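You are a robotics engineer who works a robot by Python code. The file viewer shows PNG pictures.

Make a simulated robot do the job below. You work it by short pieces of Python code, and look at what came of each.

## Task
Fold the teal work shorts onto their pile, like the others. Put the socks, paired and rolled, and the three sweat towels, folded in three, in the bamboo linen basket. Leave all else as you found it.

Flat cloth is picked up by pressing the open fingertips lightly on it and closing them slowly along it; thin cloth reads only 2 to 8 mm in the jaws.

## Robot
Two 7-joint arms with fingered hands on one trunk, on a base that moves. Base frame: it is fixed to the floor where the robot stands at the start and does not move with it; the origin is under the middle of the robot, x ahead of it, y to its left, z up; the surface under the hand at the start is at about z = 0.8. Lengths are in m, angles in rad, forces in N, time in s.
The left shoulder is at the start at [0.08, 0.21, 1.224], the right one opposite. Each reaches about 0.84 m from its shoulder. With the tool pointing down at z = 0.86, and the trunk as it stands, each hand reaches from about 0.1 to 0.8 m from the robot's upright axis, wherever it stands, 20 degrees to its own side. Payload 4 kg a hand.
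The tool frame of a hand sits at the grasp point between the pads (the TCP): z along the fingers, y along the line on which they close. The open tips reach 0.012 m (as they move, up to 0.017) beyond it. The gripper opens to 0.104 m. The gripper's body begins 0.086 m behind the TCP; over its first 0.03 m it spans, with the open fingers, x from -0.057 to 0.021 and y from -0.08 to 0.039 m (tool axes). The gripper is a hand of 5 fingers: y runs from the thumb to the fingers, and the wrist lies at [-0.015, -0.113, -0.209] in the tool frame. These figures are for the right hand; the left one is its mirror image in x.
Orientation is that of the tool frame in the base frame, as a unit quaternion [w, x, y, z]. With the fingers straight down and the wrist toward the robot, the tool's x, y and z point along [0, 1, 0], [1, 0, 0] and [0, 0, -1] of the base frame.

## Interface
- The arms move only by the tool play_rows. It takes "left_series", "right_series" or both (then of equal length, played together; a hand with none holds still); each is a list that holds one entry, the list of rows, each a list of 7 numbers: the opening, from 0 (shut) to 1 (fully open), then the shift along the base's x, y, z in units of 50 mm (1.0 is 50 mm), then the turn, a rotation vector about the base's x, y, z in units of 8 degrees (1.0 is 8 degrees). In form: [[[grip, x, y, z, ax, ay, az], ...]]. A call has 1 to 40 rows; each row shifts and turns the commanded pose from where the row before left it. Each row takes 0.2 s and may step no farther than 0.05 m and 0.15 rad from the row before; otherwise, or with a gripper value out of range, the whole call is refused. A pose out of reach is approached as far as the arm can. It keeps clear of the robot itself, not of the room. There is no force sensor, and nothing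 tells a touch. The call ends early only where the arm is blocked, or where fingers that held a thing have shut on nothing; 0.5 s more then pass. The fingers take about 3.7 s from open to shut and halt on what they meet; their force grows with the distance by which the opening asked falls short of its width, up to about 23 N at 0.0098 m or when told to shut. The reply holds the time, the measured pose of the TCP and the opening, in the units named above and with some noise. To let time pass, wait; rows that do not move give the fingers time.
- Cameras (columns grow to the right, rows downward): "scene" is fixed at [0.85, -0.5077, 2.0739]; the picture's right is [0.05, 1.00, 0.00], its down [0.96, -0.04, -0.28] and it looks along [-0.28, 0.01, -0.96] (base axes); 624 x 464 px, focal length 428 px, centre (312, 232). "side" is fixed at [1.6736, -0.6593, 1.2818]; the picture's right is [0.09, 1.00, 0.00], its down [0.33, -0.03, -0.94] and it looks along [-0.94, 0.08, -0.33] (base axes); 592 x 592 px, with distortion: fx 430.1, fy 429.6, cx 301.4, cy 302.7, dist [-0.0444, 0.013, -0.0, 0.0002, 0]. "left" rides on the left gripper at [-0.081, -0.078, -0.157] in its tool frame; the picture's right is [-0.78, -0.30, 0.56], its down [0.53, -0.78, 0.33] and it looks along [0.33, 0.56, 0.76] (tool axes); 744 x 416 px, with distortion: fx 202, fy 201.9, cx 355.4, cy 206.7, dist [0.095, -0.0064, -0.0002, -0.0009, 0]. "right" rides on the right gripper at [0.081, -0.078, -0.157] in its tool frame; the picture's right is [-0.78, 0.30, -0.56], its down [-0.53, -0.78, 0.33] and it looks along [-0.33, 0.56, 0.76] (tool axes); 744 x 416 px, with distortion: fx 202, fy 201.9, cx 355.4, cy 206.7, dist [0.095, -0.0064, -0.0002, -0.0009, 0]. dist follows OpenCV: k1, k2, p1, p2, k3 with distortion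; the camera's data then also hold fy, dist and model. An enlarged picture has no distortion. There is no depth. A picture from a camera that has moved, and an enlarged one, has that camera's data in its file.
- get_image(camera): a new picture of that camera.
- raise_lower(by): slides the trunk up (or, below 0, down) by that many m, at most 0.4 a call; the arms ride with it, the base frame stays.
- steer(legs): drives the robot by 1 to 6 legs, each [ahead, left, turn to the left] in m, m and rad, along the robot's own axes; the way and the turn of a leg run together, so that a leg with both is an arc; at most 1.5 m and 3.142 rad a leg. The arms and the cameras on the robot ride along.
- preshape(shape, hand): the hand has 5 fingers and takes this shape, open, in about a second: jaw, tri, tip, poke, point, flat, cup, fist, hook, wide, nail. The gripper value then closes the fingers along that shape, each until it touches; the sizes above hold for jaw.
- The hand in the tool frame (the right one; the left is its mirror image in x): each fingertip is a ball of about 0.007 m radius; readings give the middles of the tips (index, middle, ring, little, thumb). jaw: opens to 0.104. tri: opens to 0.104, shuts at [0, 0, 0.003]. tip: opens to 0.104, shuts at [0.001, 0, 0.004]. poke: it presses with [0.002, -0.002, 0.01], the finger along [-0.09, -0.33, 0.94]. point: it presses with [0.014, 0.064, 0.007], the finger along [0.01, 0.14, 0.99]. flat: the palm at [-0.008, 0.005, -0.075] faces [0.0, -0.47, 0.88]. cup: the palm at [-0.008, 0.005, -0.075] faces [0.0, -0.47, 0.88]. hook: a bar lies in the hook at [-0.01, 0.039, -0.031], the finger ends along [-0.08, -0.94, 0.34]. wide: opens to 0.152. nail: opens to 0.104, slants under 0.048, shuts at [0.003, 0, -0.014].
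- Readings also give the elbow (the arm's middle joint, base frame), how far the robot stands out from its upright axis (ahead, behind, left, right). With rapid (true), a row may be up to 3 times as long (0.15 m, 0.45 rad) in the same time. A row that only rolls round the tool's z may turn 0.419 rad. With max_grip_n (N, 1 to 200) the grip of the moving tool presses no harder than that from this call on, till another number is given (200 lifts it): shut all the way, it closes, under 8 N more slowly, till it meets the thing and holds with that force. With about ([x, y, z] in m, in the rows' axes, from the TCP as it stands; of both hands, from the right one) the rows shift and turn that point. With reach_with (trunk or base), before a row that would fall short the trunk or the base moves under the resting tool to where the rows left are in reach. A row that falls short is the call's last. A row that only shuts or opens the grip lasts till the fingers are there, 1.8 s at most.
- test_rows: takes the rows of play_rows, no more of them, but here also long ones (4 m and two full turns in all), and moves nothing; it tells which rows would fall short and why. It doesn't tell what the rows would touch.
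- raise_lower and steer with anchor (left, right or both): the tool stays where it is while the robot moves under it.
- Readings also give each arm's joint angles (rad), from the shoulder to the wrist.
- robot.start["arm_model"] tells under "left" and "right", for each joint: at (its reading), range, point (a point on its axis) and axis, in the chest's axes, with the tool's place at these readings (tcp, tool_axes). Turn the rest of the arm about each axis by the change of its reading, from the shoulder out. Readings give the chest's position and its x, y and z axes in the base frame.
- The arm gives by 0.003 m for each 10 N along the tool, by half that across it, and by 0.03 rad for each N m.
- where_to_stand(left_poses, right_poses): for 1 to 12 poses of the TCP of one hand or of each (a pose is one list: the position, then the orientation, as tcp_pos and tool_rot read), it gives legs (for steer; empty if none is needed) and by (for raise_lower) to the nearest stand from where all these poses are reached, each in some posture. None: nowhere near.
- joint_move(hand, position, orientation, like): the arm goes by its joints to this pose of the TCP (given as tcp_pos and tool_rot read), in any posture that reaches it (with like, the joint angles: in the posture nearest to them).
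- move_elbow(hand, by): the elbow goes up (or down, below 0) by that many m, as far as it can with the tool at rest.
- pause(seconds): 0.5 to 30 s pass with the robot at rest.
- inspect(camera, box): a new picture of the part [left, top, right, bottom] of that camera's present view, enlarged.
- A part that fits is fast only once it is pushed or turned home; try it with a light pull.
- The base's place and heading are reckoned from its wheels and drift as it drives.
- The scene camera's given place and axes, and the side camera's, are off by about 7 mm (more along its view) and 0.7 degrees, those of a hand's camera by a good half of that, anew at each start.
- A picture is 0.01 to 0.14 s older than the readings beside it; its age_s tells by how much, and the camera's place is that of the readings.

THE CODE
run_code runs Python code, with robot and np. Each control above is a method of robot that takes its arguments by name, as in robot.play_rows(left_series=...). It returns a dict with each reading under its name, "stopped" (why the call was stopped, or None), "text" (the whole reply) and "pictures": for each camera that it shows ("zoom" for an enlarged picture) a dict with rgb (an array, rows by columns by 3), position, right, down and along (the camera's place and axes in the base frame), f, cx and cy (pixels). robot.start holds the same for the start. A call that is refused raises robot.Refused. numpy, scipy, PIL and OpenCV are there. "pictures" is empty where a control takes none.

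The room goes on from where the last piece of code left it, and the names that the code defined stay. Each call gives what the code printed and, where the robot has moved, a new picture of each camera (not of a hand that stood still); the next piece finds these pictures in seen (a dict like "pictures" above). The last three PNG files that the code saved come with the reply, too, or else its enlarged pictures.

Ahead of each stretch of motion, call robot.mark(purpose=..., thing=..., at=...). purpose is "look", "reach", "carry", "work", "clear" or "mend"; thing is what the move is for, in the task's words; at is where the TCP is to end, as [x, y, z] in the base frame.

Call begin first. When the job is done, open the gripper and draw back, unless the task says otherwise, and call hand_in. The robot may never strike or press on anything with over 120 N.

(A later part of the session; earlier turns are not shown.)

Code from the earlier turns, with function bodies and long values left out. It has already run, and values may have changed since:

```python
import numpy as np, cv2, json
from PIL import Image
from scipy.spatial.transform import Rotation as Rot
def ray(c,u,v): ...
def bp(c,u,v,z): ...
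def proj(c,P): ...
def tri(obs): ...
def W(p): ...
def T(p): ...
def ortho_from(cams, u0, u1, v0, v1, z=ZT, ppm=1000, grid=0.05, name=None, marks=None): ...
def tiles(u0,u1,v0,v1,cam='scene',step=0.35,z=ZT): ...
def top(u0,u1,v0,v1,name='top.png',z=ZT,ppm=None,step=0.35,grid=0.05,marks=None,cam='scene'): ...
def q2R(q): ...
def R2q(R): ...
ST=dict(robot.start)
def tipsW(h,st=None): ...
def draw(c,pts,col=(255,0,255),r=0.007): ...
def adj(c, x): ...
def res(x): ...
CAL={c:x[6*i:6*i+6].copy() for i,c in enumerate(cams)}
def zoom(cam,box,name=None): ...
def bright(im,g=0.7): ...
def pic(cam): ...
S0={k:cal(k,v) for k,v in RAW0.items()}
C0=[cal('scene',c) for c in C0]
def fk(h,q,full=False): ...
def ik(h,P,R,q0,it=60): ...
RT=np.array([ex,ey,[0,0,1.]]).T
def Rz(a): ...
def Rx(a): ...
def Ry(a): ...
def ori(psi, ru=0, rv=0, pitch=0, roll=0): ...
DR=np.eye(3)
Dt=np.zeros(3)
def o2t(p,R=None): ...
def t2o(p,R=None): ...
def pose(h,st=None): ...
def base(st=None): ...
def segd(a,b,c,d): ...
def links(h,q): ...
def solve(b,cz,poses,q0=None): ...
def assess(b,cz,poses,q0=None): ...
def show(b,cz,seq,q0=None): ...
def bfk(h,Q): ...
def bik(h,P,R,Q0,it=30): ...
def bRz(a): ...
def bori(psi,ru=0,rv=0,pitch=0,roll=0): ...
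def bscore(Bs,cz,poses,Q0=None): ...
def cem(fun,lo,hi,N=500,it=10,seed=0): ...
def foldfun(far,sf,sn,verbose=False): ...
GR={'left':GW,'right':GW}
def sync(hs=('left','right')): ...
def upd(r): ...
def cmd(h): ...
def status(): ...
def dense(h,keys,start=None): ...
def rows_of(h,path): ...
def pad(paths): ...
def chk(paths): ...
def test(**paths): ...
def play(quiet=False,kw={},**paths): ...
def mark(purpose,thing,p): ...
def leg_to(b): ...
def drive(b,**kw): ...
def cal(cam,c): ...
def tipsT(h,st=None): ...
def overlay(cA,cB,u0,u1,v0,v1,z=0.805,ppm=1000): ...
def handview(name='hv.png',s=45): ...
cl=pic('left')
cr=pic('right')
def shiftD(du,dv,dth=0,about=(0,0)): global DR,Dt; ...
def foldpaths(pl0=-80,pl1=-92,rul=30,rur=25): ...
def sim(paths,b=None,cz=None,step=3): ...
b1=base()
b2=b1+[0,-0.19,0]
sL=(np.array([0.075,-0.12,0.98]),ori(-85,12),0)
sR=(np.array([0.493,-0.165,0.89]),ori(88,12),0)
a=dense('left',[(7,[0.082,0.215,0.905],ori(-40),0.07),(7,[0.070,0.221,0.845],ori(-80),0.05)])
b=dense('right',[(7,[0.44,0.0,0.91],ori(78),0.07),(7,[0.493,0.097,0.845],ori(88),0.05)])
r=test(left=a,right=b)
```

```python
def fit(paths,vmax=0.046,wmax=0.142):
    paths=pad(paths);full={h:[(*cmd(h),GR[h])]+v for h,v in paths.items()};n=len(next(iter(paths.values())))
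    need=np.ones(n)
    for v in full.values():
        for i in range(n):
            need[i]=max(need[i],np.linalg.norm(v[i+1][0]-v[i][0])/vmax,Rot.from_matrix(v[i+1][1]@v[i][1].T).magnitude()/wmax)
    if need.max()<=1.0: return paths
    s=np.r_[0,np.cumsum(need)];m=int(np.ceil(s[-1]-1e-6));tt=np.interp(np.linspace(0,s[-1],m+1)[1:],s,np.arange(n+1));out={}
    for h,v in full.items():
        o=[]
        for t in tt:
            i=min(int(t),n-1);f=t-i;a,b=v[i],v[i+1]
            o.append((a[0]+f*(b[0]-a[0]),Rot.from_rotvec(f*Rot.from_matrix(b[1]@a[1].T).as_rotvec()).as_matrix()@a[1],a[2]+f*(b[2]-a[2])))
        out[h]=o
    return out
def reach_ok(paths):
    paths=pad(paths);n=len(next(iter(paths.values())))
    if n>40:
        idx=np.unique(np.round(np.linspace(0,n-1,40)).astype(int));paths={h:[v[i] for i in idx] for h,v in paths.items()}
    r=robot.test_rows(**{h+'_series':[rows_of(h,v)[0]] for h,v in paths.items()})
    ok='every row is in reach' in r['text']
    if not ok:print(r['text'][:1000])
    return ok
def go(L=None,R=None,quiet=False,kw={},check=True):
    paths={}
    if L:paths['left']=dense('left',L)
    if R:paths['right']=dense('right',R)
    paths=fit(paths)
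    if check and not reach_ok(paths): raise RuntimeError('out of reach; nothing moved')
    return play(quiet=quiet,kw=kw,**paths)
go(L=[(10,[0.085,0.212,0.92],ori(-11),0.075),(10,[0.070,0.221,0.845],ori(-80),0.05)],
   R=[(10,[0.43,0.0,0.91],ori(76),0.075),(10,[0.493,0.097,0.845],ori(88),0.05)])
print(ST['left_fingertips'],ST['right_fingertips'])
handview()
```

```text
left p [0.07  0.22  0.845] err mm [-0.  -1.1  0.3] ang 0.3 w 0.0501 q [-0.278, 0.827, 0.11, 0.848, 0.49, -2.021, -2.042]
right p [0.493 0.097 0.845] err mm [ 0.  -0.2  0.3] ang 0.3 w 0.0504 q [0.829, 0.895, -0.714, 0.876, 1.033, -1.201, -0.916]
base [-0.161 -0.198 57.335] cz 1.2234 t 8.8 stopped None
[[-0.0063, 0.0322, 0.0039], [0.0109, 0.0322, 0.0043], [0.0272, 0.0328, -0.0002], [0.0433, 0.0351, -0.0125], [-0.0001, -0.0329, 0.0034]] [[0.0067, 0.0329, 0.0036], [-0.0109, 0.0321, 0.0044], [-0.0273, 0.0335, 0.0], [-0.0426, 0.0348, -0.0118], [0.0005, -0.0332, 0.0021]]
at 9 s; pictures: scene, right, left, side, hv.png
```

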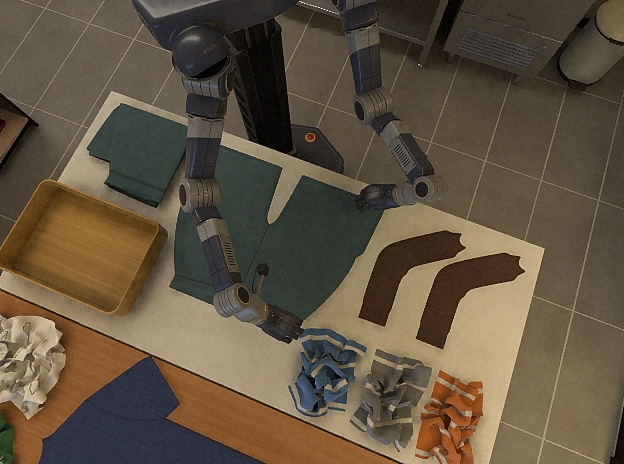

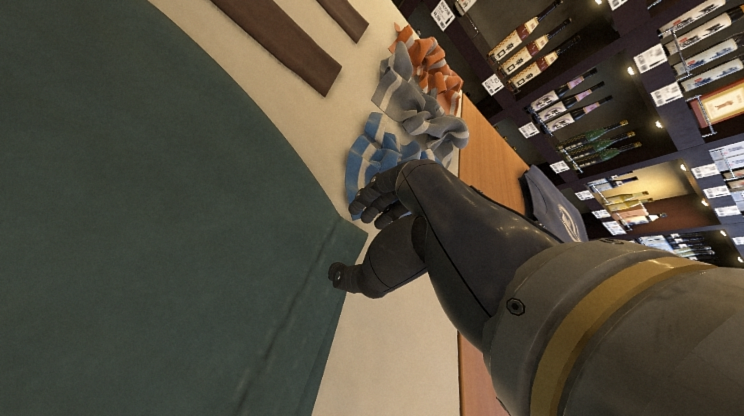

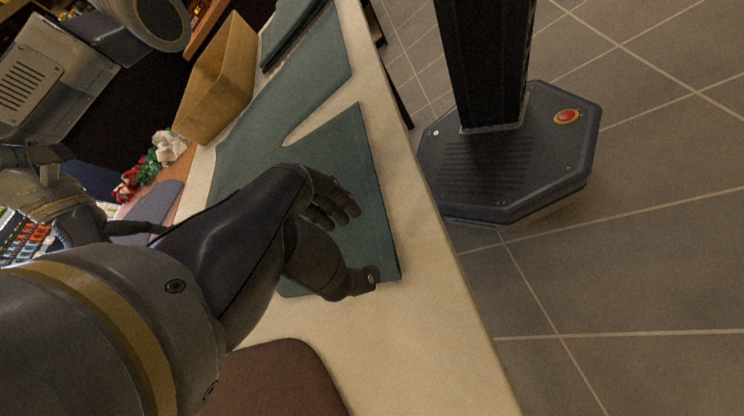

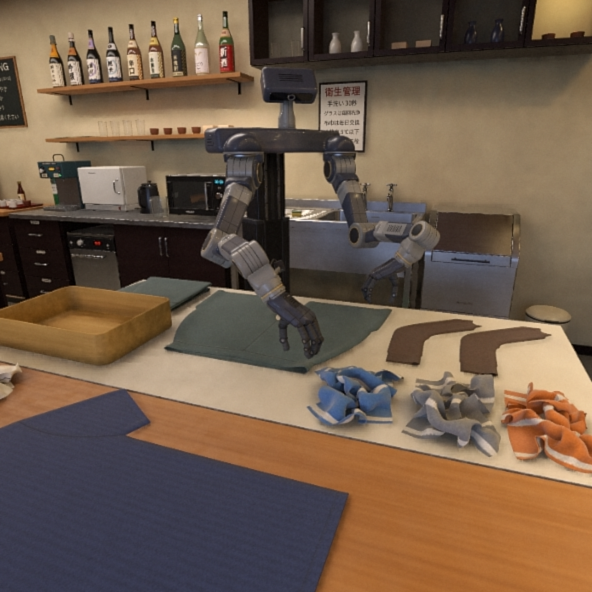

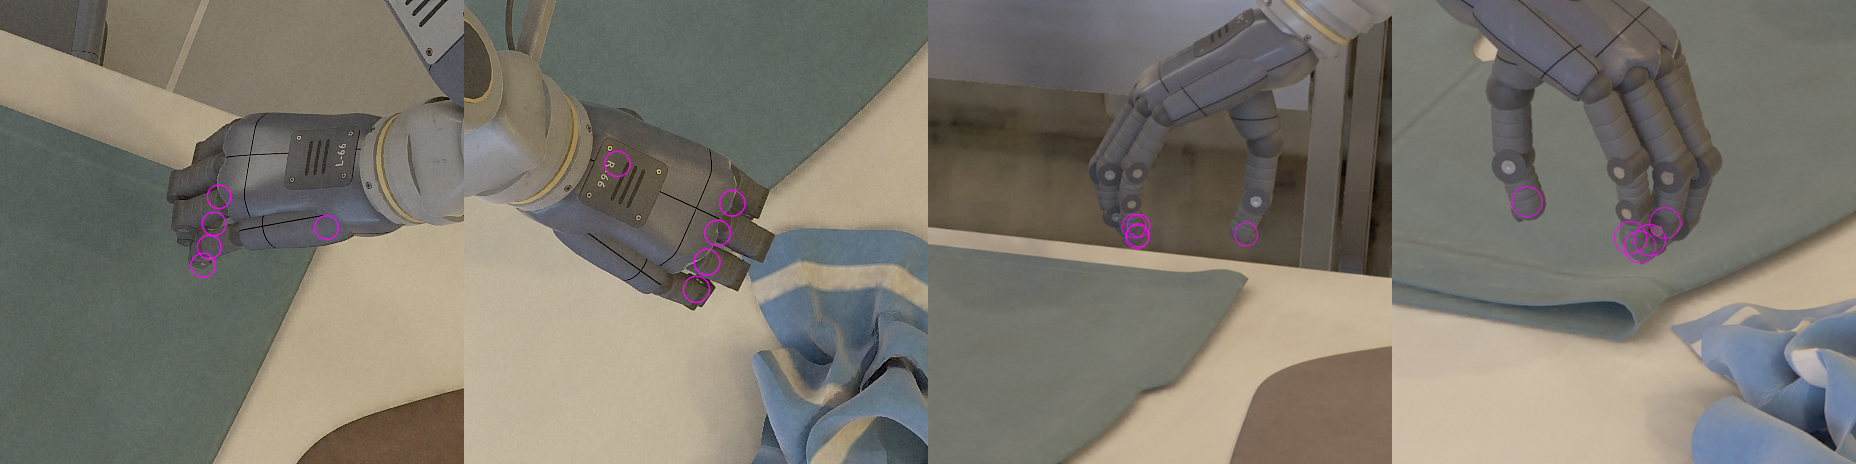

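```python
def tipz():
    for h in('left','right'):print(h,'tips z',np.round(tipsT(h)[:,2],4),'tool z',[t[2] for t in ST[h+'_fingertips']])
go(L=[(4,[0.070,0.220,0.820],ori(-80,pitch=1),None),(2,[0.070,0.220,0.8155],None,None)],
   R=[(4,[0.493,0.096,0.820],ori(88,pitch=1.3),None),(2,[0.493,0.096,0.8155],None,None)],check=False)
tipz();handview(s=30)
```

```text
left p [0.07  0.219 0.816] err mm [-0.4 -1.   0.3] ang 0.3 w 0.0501 q [-0.269, 0.813, 0.101, 0.768, 0.487, -1.946, -2.089]
right p [0.493 0.095 0.816] err mm [ 0.2 -0.6  0.3] ang 0.4 w 0.0504 q [0.824, 0.852, -0.691, 0.82, 1.056, -1.133, -1.005]
base [-0.161 -0.198 57.335] cz 1.2234 t 10.3 stopped None
left tips z [0.812 0.812 0.816 0.829 0.812] tool z [0.0039, 0.0043, -0.0002, -0.0125, 0.0034]
right tips z [0.813 0.812 0.817 0.829 0.813] tool z [0.0036, 0.0044, 0.0, -0.0124, 0.0021]
at 10 s; pictures: scene, right, left, side, hv.png
```

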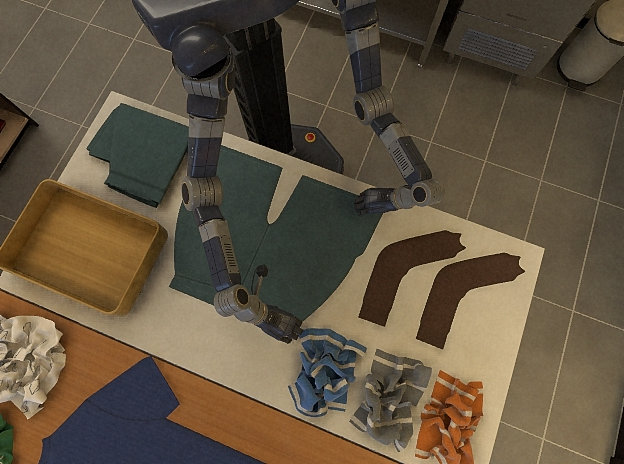

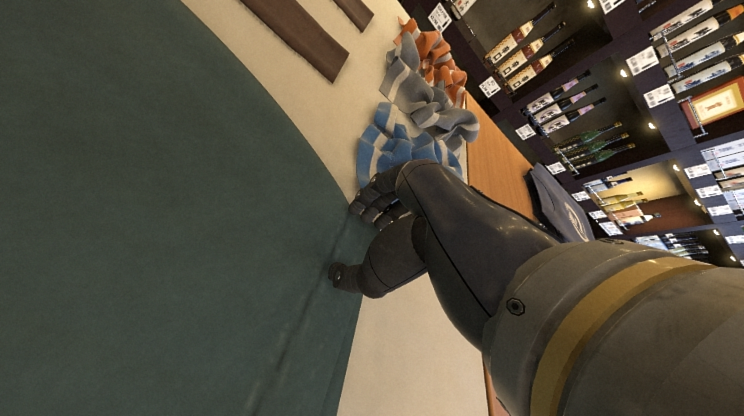

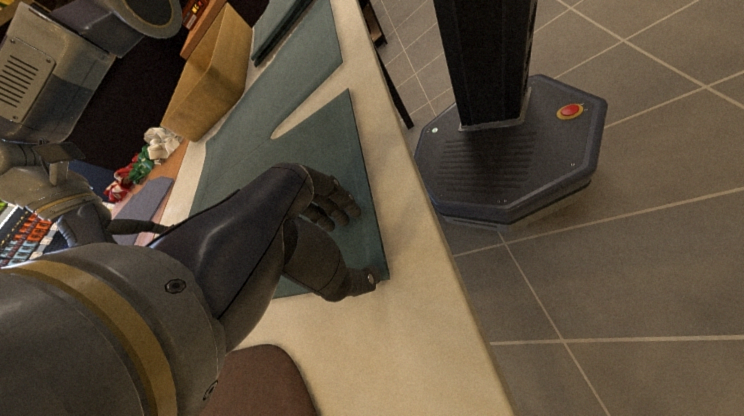

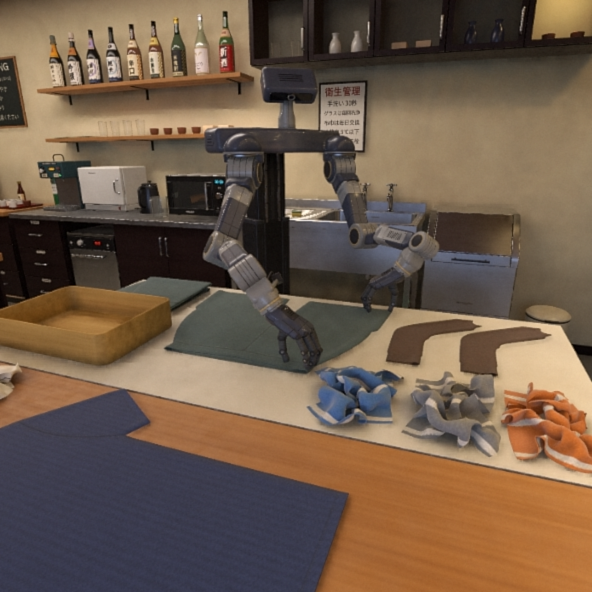

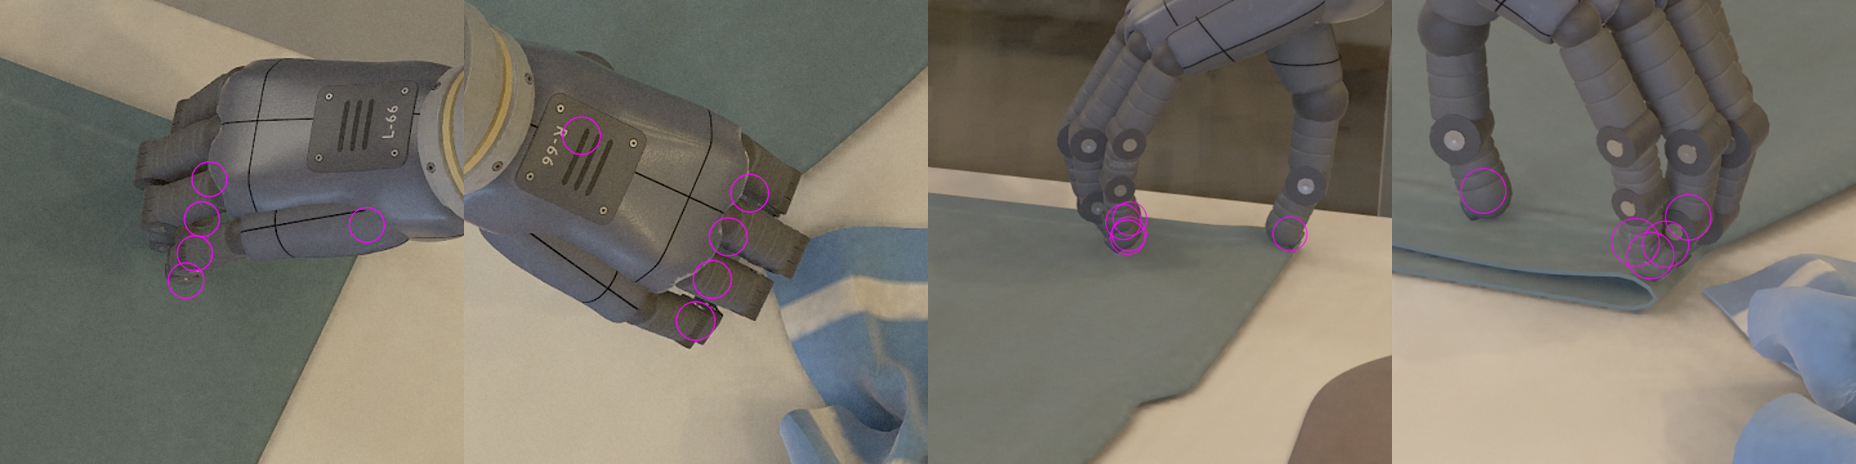

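```python
np.set_printoptions(suppress=True,precision=4,linewidth=160)
def dz(h): return pose(h)[0][2]-cmd(h)[0][2]
for z in(0.813,0.811,0.809):
    kw={}
    for h,k in(('left','L'),('right','R')):
        t=ST[h+'_fingertips']
        if dz(h)<0.0008 and t[1][2]>0.0038: p=cmd(h)[0].copy();p[2]=z;kw[k]=[(1,p,None,None)]
    if not kw:break
    go(**kw,check=False);tipz()
print(ST['left_fingertips'],ST['right_fingertips'])
```

```text
left p [0.0694 0.2186 0.8138] err mm [-0.6 -1.4  0.8] ang 0.2 w 0.0501 q [-0.267, 0.81, 0.101, 0.764, 0.487, -1.939, -2.094]
right p [0.4933 0.0953 0.8149] err mm [ 0.3 -0.7  1.9] ang 0.4 w 0.0503 q [0.822, 0.852, -0.691, 0.813, 1.056, -1.127, -1.009]
base [-0.161 -0.198 57.335] cz 1.2235 t 10.9 stopped None
left tips z [0.8104 0.81   0.8145 0.8268 0.8099] tool z [0.0039, 0.0043, -0.0002, -0.0125, 0.0034]
right tips z [0.8122 0.8114 0.8158 0.8283 0.8119] tool z [0.0036, 0.0044, 0.0, -0.0124, 0.0021]
[[-0.0063, 0.0322, 0.0039], [0.0109, 0.0322, 0.0043], [0.0272, 0.0328, -0.0002], [0.0433, 0.0351, -0.0125], [-0.0001, -0.0329, 0.0034]] [[0.0067, 0.0329, 0.0036], [-0.0109, 0.0321, 0.0044], [-0.0273, 0.0335, 0.0], [-0.0433, 0.0352, -0.0124], [0.0005, -0.0332, 0.0021]]
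at 11 s; pictures: scene, side
```

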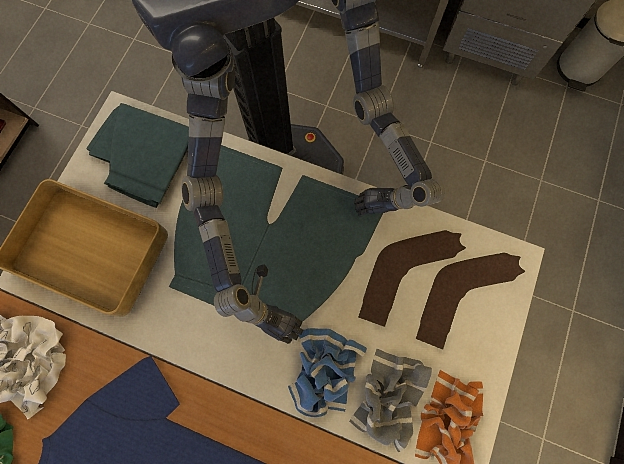

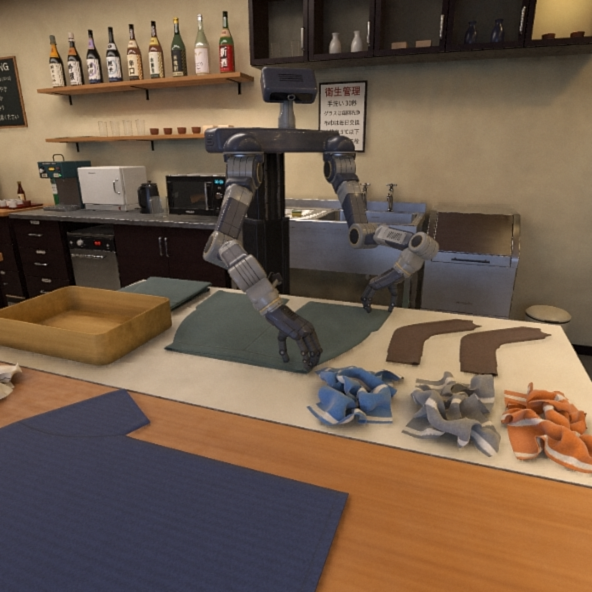

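```python
def pinch_path(h,side,z=None,n=None,frac=1.0,wend=0.0):
    # side=+1: the fingers stay put, -1: the thumb stays put, 0: both move
    p,R=cmd(h);w=GR[h];y=R[:,1].copy();y[2]=0;n=n or max(4,int(round((w-wend)/0.0042)));out=[]
    p=p.copy()
    if z is not None:p[2]=z
    for i in range(1,n+1):
        g=w+(wend-w)*i/n;out.append((p+side*frac*y*(w-max(g,0.006))/2,R,g))
    return out+[out[-1]]*2
mark('reach','teal work shorts',[0.074,0.198,0.813])
play(left=pinch_path('left',+1,0.812),right=pinch_path('right',-1));tipz()
def closeups(name='cu.png',s=26,hs=('left','right')):
    ims=[]
    for h in hs:
        p=W(pose(h)[0]);q=proj(S0['side'],p);q=np.clip(q,s*1.3,592-s*1.3)
        a=bright(zoom('side',[q[0]-s*1.3,q[1]-s*1.3,q[0]+s*1.3,q[1]+s*1.3])['rgb'],.55)
        b=bright(zoom(h,[372+(-140 if h=='right' else -110),150,372+(110 if h=='right' else 140),330])['rgb'],.55)
        ims.append(np.hstack([cv2.resize(a,(416,416)),b]))
    Image.fromarray(np.vstack(ims)).save(name)
closeups()
```

```text
left p [0.0729 0.1967 0.8139] err mm [-0.9 -1.6  1.9] ang 0.2 w 0.007 q [-0.311, 0.761, 0.106, 0.843, 0.503, -1.948, -2.047]
right p [0.4911 0.0742 0.8146] err mm [-1.1  0.2  1.6] ang 0.4 w 0.0 q [0.894, 0.819, -0.726, 0.88, 1.066, -1.152, -1.016]
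base [-0.161 -0.198 57.335] cz 1.2246 t 14.6 stopped None
left tips z [0.8091 0.8108 0.8126 0.8258 0.8137] tool z [0.005, 0.0032, 0.0013, -0.0119, 0.0002]
right tips z [0.81   0.8106 0.815  0.8259 0.8127] tool z [0.0048, 0.0042, -0.0003, -0.0112, 0.0018]
Traceback (most recent call last):
  File "code20", line 20, in <module>
    closeups()
    ~~~~~~~~^^
  File "code20", line 18, in closeups
    ims.append(np.hstack([cv2.resize(a,(416,416)),b]))
               ~~~~~~~~~^^^^^^^^^^^^^^^^^^^^^^^^^^^^^
ValueError: all the input array dimensions except for the concatenation axis must match exactly, but along dimension 0, the array at index 0 has size 416 and the array at index 1 has size 417
at 15 s; pictures: scene, right, left, side, 105_zoom.png, 106_zoom.png
```

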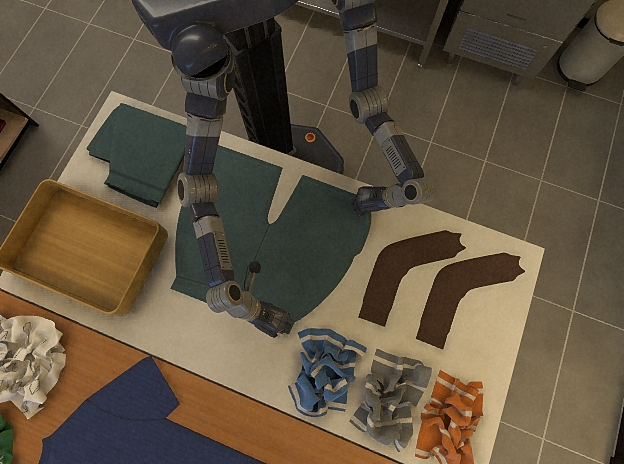

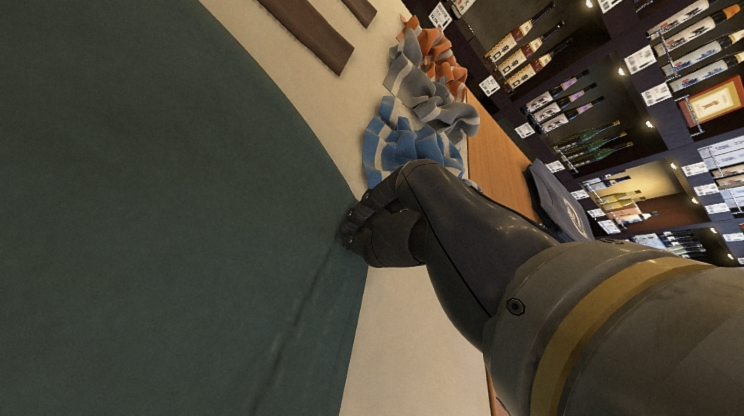

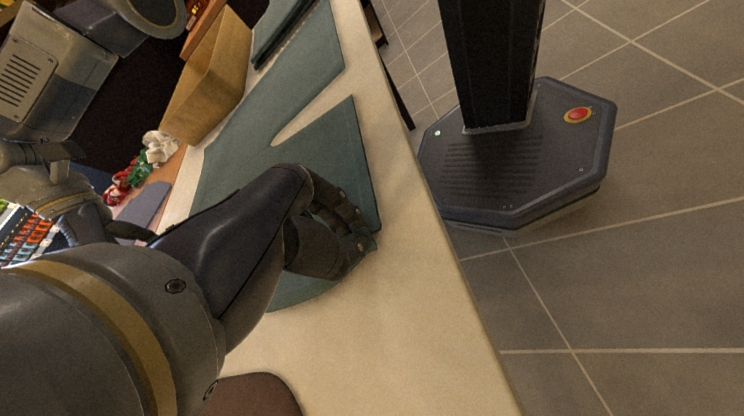

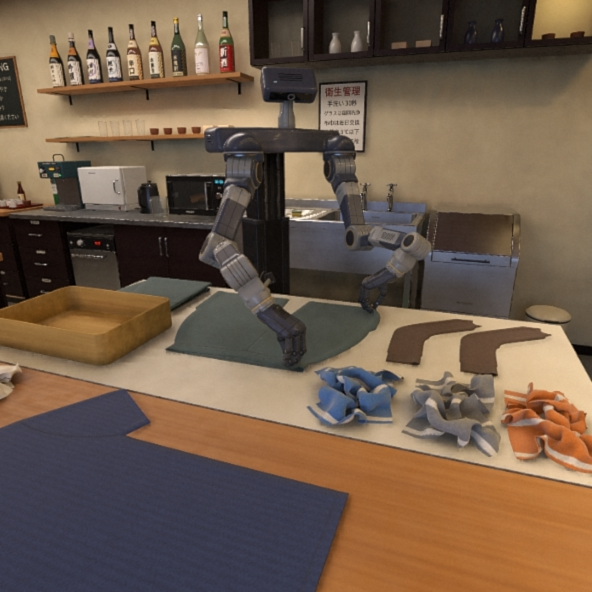

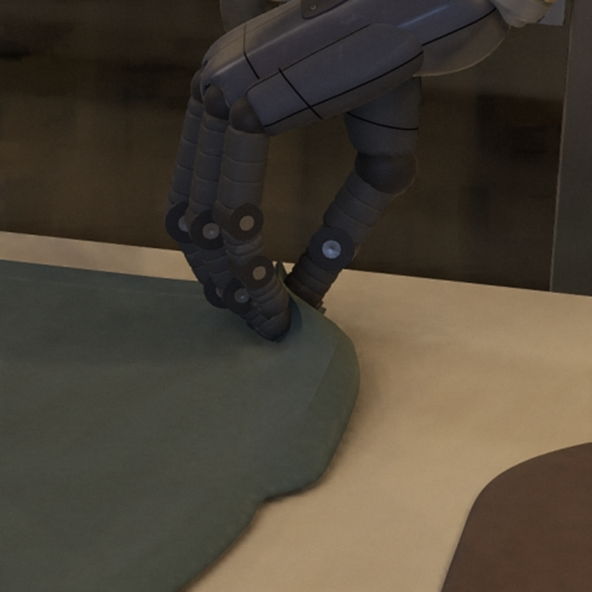

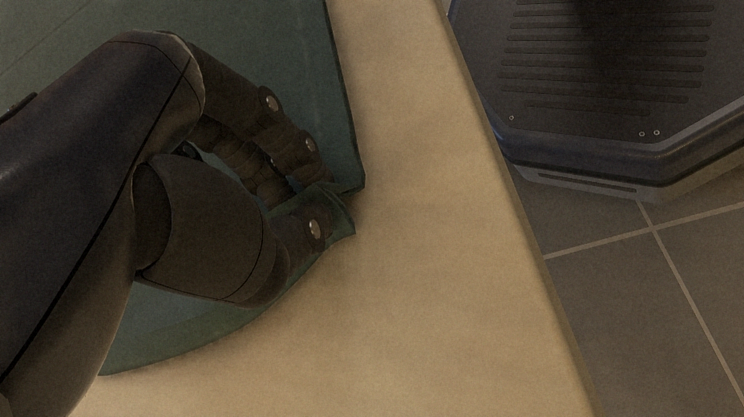

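```python
def rs(im,h): return cv2.resize(im,(int(im.shape[1]*h/im.shape[0]),h))
def zp(cam,p,s,g=.55):
    c=S0[cam] if cam in('scene','side') else pic(cam)
    q=proj(c,W(p));hh,ww=c['rgb'].shape[:2];sx=s*ww/hh;q=np.clip(q,[sx,s],[ww-sx,hh-s])
    return bright(zoom(cam,[q[0]-sx,q[1]-s,q[0]+sx,q[1]+s])['rgb'],g)
def closeups(name='cu.png',hs=('left','right'),s=34,sh=70):
    ims=[]
    for h in hs:
        p=pose(h)[0];ims.append(np.hstack([rs(zp('side',p,s),416),rs(zp('scene',p,s),416),rs(zp(h,p,sh,.5),416)]))
    Image.fromarray(np.vstack(ims)).save(name)
closeups()
C1=top(0,0.6,-0.42,0.3,'top.png',z=0.805)
print(ST['right_fingertips'],ST['left_fingertips'])
```

```text
[[0.0068, 0.008, 0.0048], [-0.0109, 0.0057, 0.0042], [-0.0272, 0.0011, -0.0003], [-0.0429, 0.0022, -0.0112], [-0.0012, -0.0018, 0.0018]] [[-0.0074, 0.0113, 0.005], [0.0111, 0.0095, 0.0032], [0.0283, 0.006, 0.0013], [0.042, 0.0073, -0.0119], [-0.0009, -0.003, 0.0002]]
at 15 s; pictures: cu.png, top.png
```

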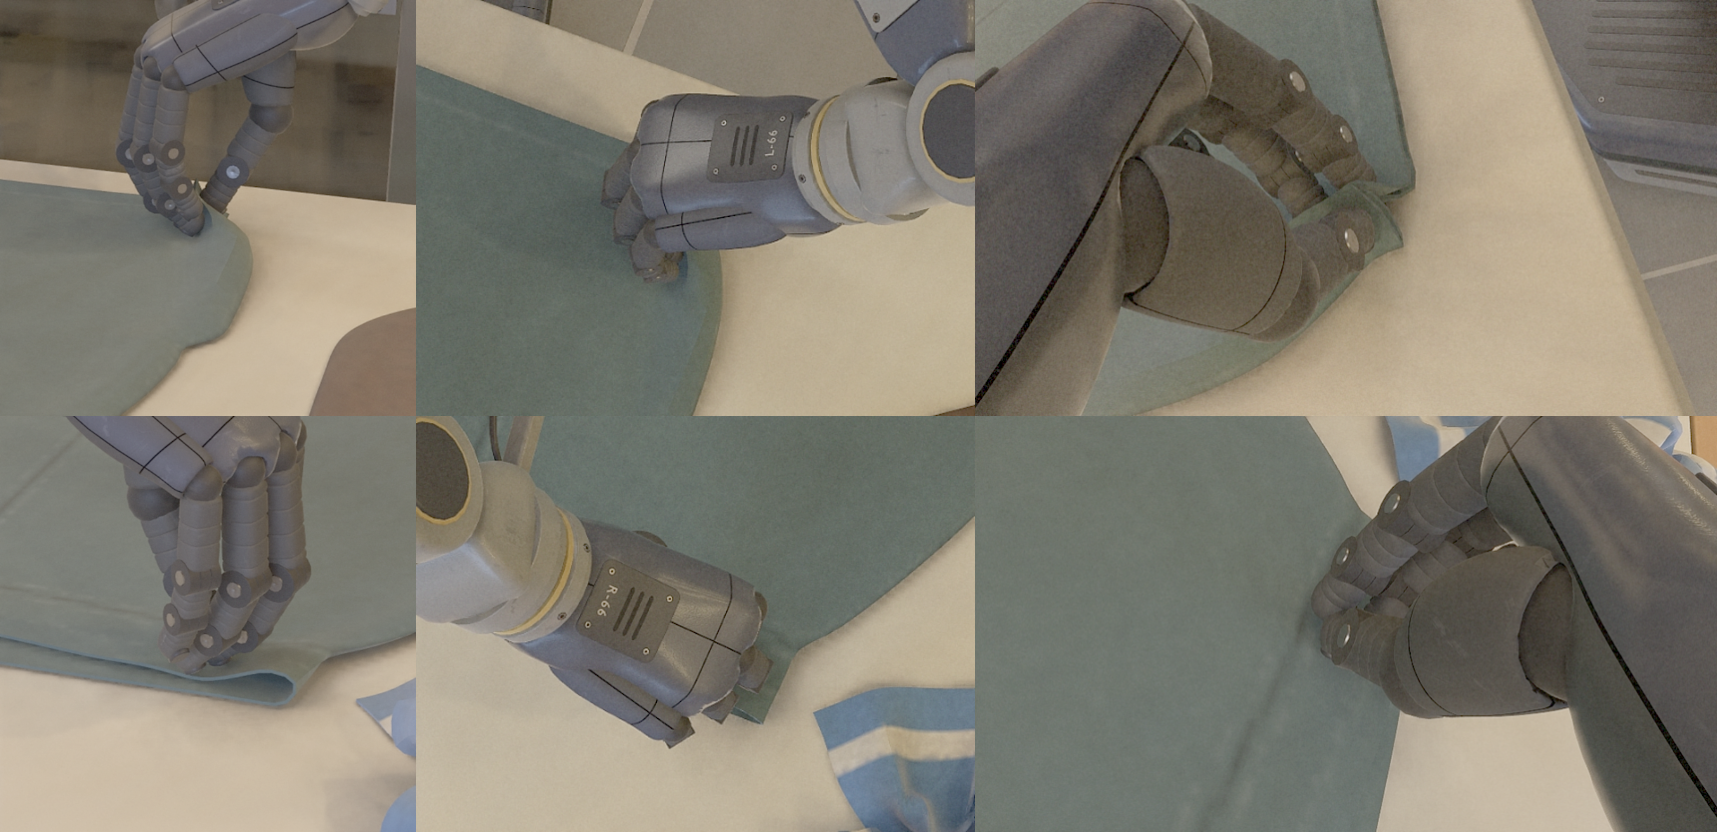

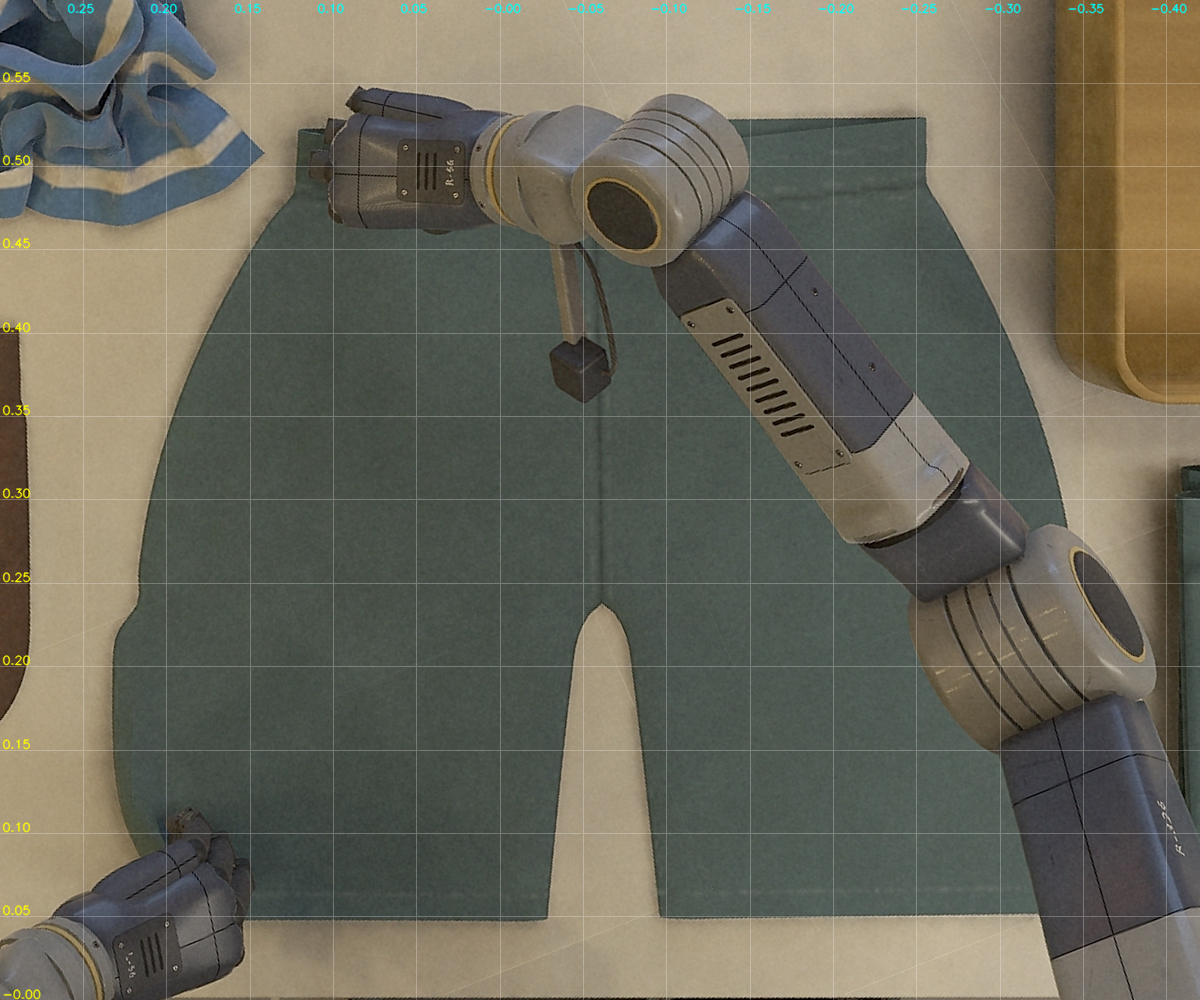

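```python
mark('mend','teal work shorts',[0.425,0.125,0.813])
Rr=ori(72,pitch=0.3);y=Rr[:,1]
pf=np.array([0.428,0.160,0]);pc=pf-y*0.039;pc[2]=0
go(R=[(2,[0.488,0.078,0.832],None,0.008),(6,[0.44,0.112,0.84],ori(76,pitch=0.3),0.042),(4,[pc[0],pc[1],0.826],Rr,0.064),(3,[pc[0],pc[1],0.8115],None,None)])
tipz();print(tipsT('right'))
closeups(hs=('right',))
```

```text
left p [0.0729 0.1967 0.8138] err mm [-0.9 -1.6  1.8] ang 0.2 w 0.0069 q [-0.311, 0.761, 0.106, 0.845, 0.503, -1.948, -2.046]
right p [0.4152 0.1218 0.8131] err mm [-0.8 -1.1  1.6] ang 0.2 w 0.0638 q [0.85, 0.625, -0.824, 1.237, 0.674, -1.07, -0.382]
base [-0.161 -0.198 57.335] cz 1.2242 t 18.1 stopped None
left tips z [0.809  0.8107 0.8125 0.8256 0.8136] tool z [0.005, 0.0032, 0.0013, -0.0118, 0.0002]
right tips z [0.8098 0.8088 0.8128 0.8252 0.81  ] tool z [0.0034, 0.0044, 0.0004, -0.0121, 0.003]
[[0.421  0.1606 0.8098]
 [0.4378 0.1552 0.8088]
 [0.4528 0.1513 0.8128]
 [0.4689 0.1476 0.8252]
 [0.404  0.0835 0.81  ]]
at 18 s; pictures: scene, right, side, cu.png
```

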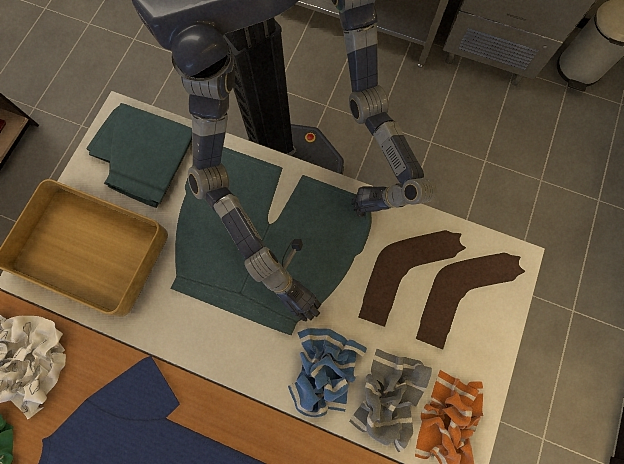

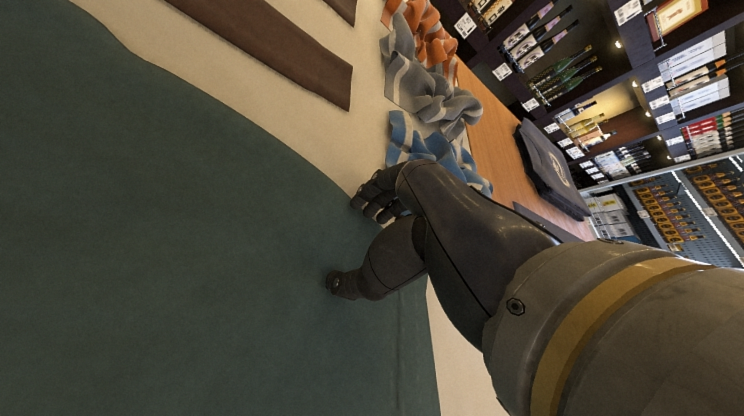

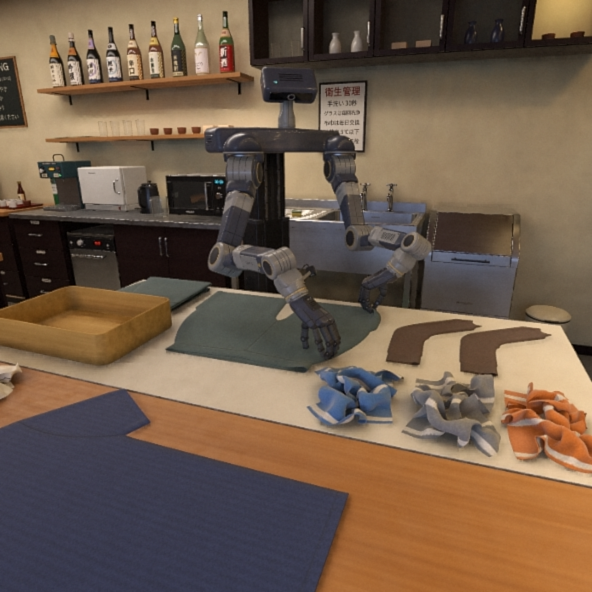

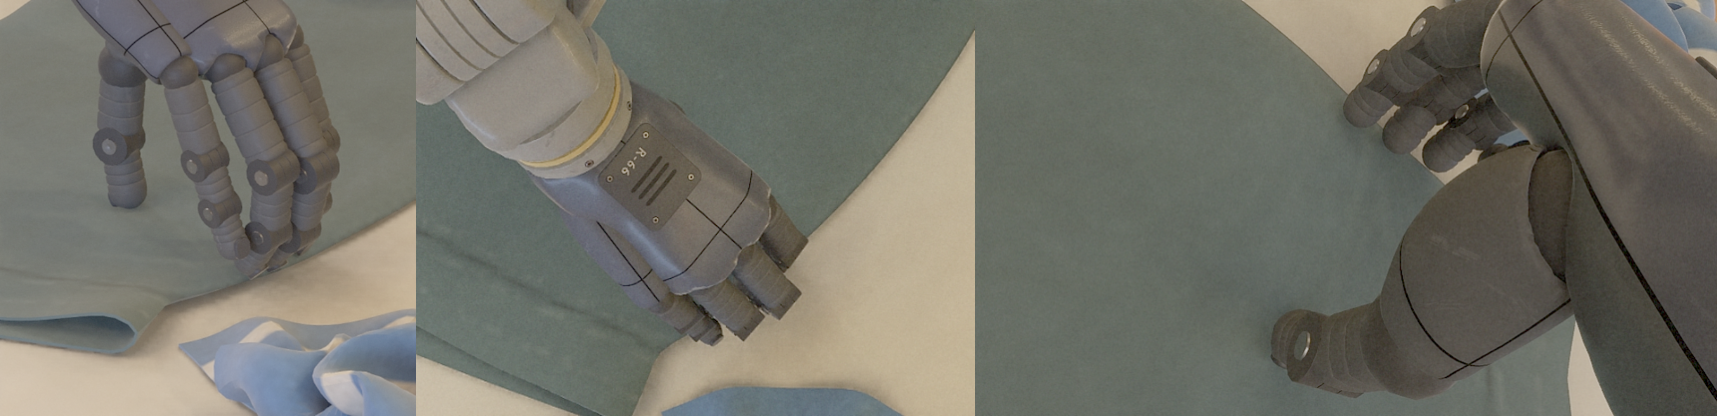

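```python
play(right=pinch_path('right',-1,0.811));tipz();closeups(hs=('right',))
```

```text
left p [0.0728 0.1967 0.8138] err mm [-1.  -1.6  1.8] ang 0.1 w 0.0069 q [-0.311, 0.761, 0.106, 0.843, 0.503, -1.948, -2.046]
right p [0.4062 0.0945 0.813 ] err mm [-0.8 -0.9  2. ] ang 0.1 w 0.0087 q [0.942, 0.541, -0.827, 1.346, 0.651, -1.114, -0.428]
base [-0.161 -0.198 57.335] cz 1.2241 t 22.1 stopped None
left tips z [0.809  0.8107 0.8125 0.8256 0.8136] tool z [0.005, 0.0032, 0.0013, -0.0118, 0.0002]
right tips z [0.809  0.8087 0.8125 0.8255 0.813 ] tool z [0.0041, 0.0044, 0.0005, -0.0125, 0.0]
at 22 s; pictures: scene, right, side, cu.png
```

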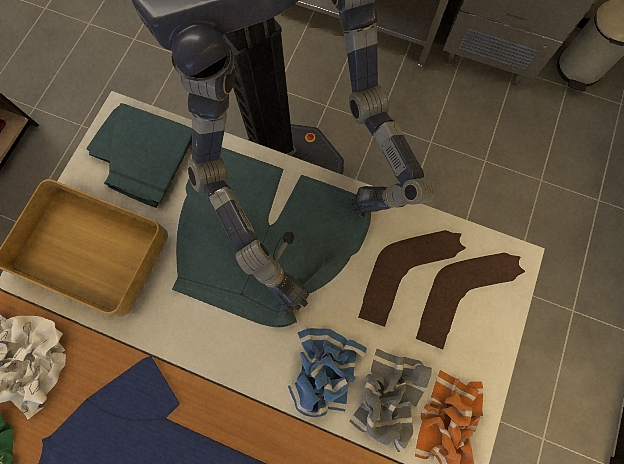

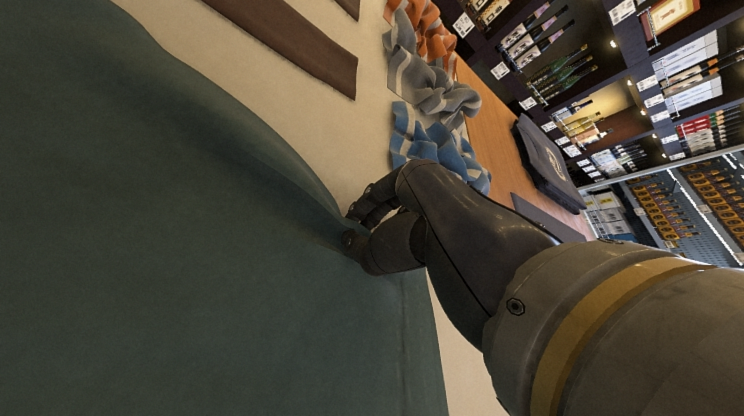

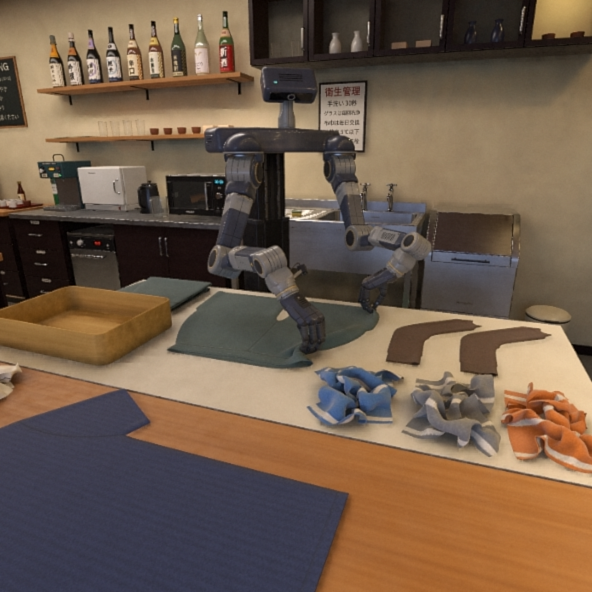

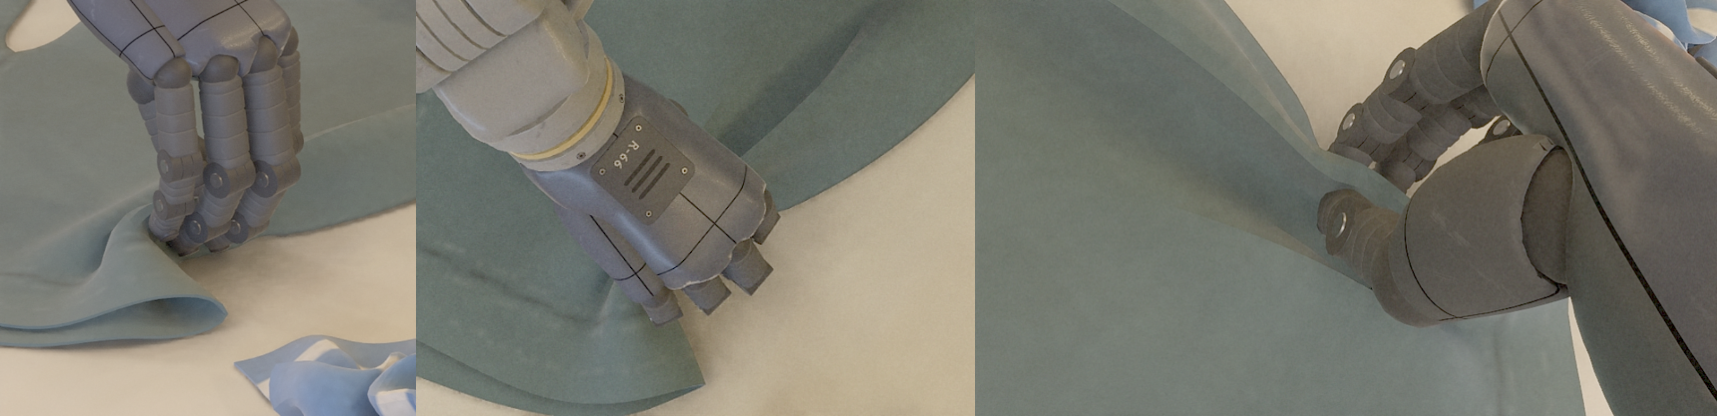

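```python
b1=base();b2=b1+[0,-0.23,0]
sL=(np.array([0.075,-0.145,0.98]),ori(-85,12),0);sR=(np.array([0.407,-0.185,0.895]),ori(85,15),0)
a=dense('left',[(5,[0.075,-0.26,0.92],ori(-92,22),None),(4,[0.072,-0.33,0.84],ori(-92,27),None),(4,[0.072,-0.37,0.88],None,None)],sL)
b=dense('right',[(5,[0.407,-0.215,0.87],ori(92,22),None),(4,[0.407,-0.235,0.84],ori(98,28),None),(4,[0.407,-0.26,0.89],None,None)],sR)
sim(dict(left=a,right=b),b2)
mark('work','teal work shorts',[0.075,-0.33,0.84])
go(L=[(4,[0.074,0.175,0.875],ori(-81,5),None),(6,[0.075,0.085,0.975],ori(-85,14),None)],
   R=[(4,[0.407,0.082,0.85],ori(76,5),None),(6,[0.407,0.045,0.897],ori(85,15),None)])
```

```text
2 {'left': (0.0, 0.22, 5.0, 1.57, 1.07), 'right': (0.0, 0.62, 0.0, 1.47, 0.95), 'gap': 0.18}
5 {'left': (0.0, 0.44, 5.0, 1.55, 1.09), 'right': (0.0, 0.61, 0.0, 1.39, 0.94), 'gap': 0.118}
8 {'left': (0.0, 0.59, 5.0, 1.46, 1.08), 'right': (0.0, 0.57, 5.0, 1.27, 0.94), 'gap': 0.064}
11 {'left': (0.0, 0.58, 5.0, 1.45, 1.09), 'right': (0.0, 0.47, 5.0, 1.36, 0.94), 'gap': 0.028}
12 {'left': (0.0, 0.55, 5.0, 1.47, 1.11), 'right': (0.0, 0.43, 5.0, 1.41, 0.94), 'gap': 0.02}
left p [0.0742 0.0831 0.9755] err mm [-0.8 -1.9  0.5] ang 0.3 w 0.0064 q [-0.093, 0.925, -0.773, 1.522, 1.164, -2.011, -1.203]
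right p [0.4068 0.0434 0.8978] err mm [-0.2 -1.6  0.8] ang 0.2 w 0.0063 q [1.19, 0.508, -0.726, 1.536, 1.047, -1.319, -0.85]
base [-0.161 -0.198 57.335] cz 1.2237 t 24.6 stopped None
at 25 s; pictures: scene, right, left, side
```

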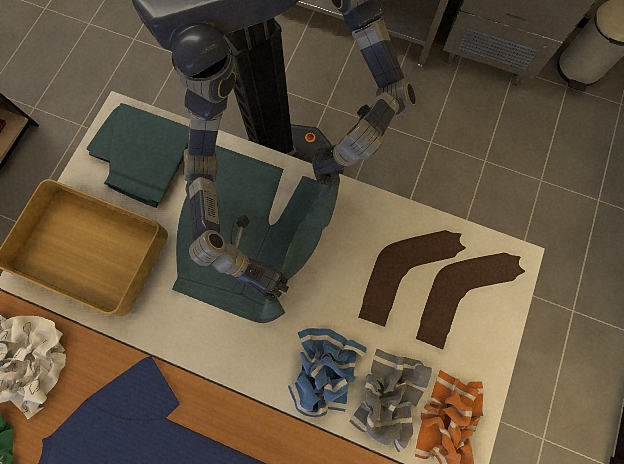

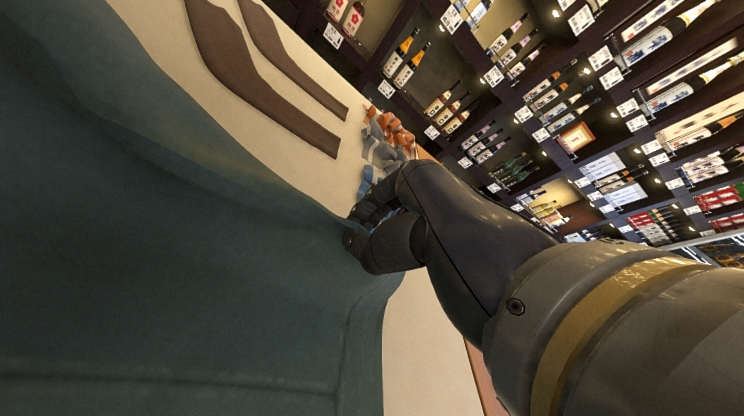

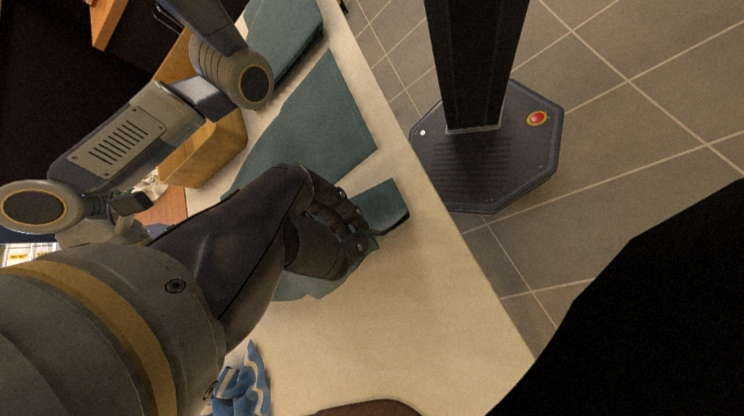

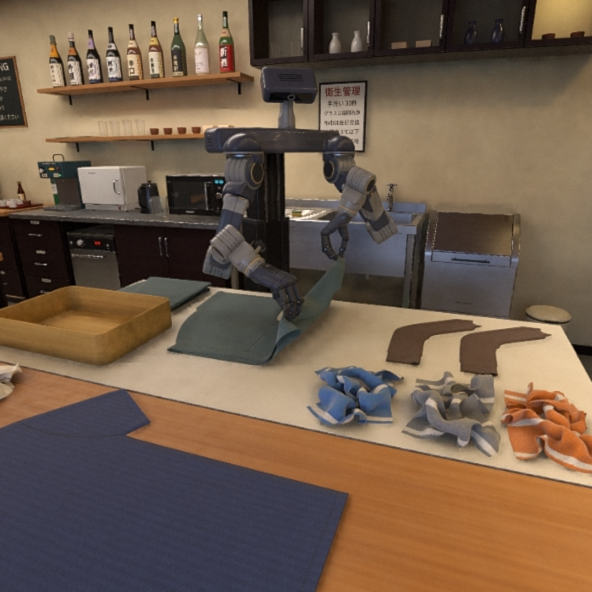

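```python
print(o2t(ST['right_elbow']),o2t(ST['left_elbow']))
zoom('side',[150,220,400,400],'a.png')
drive(base()+[0,-0.225,0])
zoom('side',[120,200,370,400],'b.png')
C1=top(0,0.6,-0.42,0.15,'top.png',z=0.805,ppm=1400)
```

```text
[ 0.1843 -0.2823  0.954 ] [-0.1666  0.1733  1.032 ]
left p [ 0.077  -0.1357  0.9752] err mm [0. 0. 0.] ang 0.0 w 0.0064 q [-0.094, 0.925, -0.773, 1.52, 1.162, -2.012, -1.204]
right p [ 0.4091 -0.1749  0.8974] err mm [0. 0. 0.] ang 0.0 w 0.0063 q [1.192, 0.503, -0.724, 1.538, 1.051, -1.314, -0.859]
base [-0.164 -0.423 57.564] cz 1.2237 t 27.5 stopped None
at 28 s; pictures: scene, right, left, side, a.png, b.png, top.png
```

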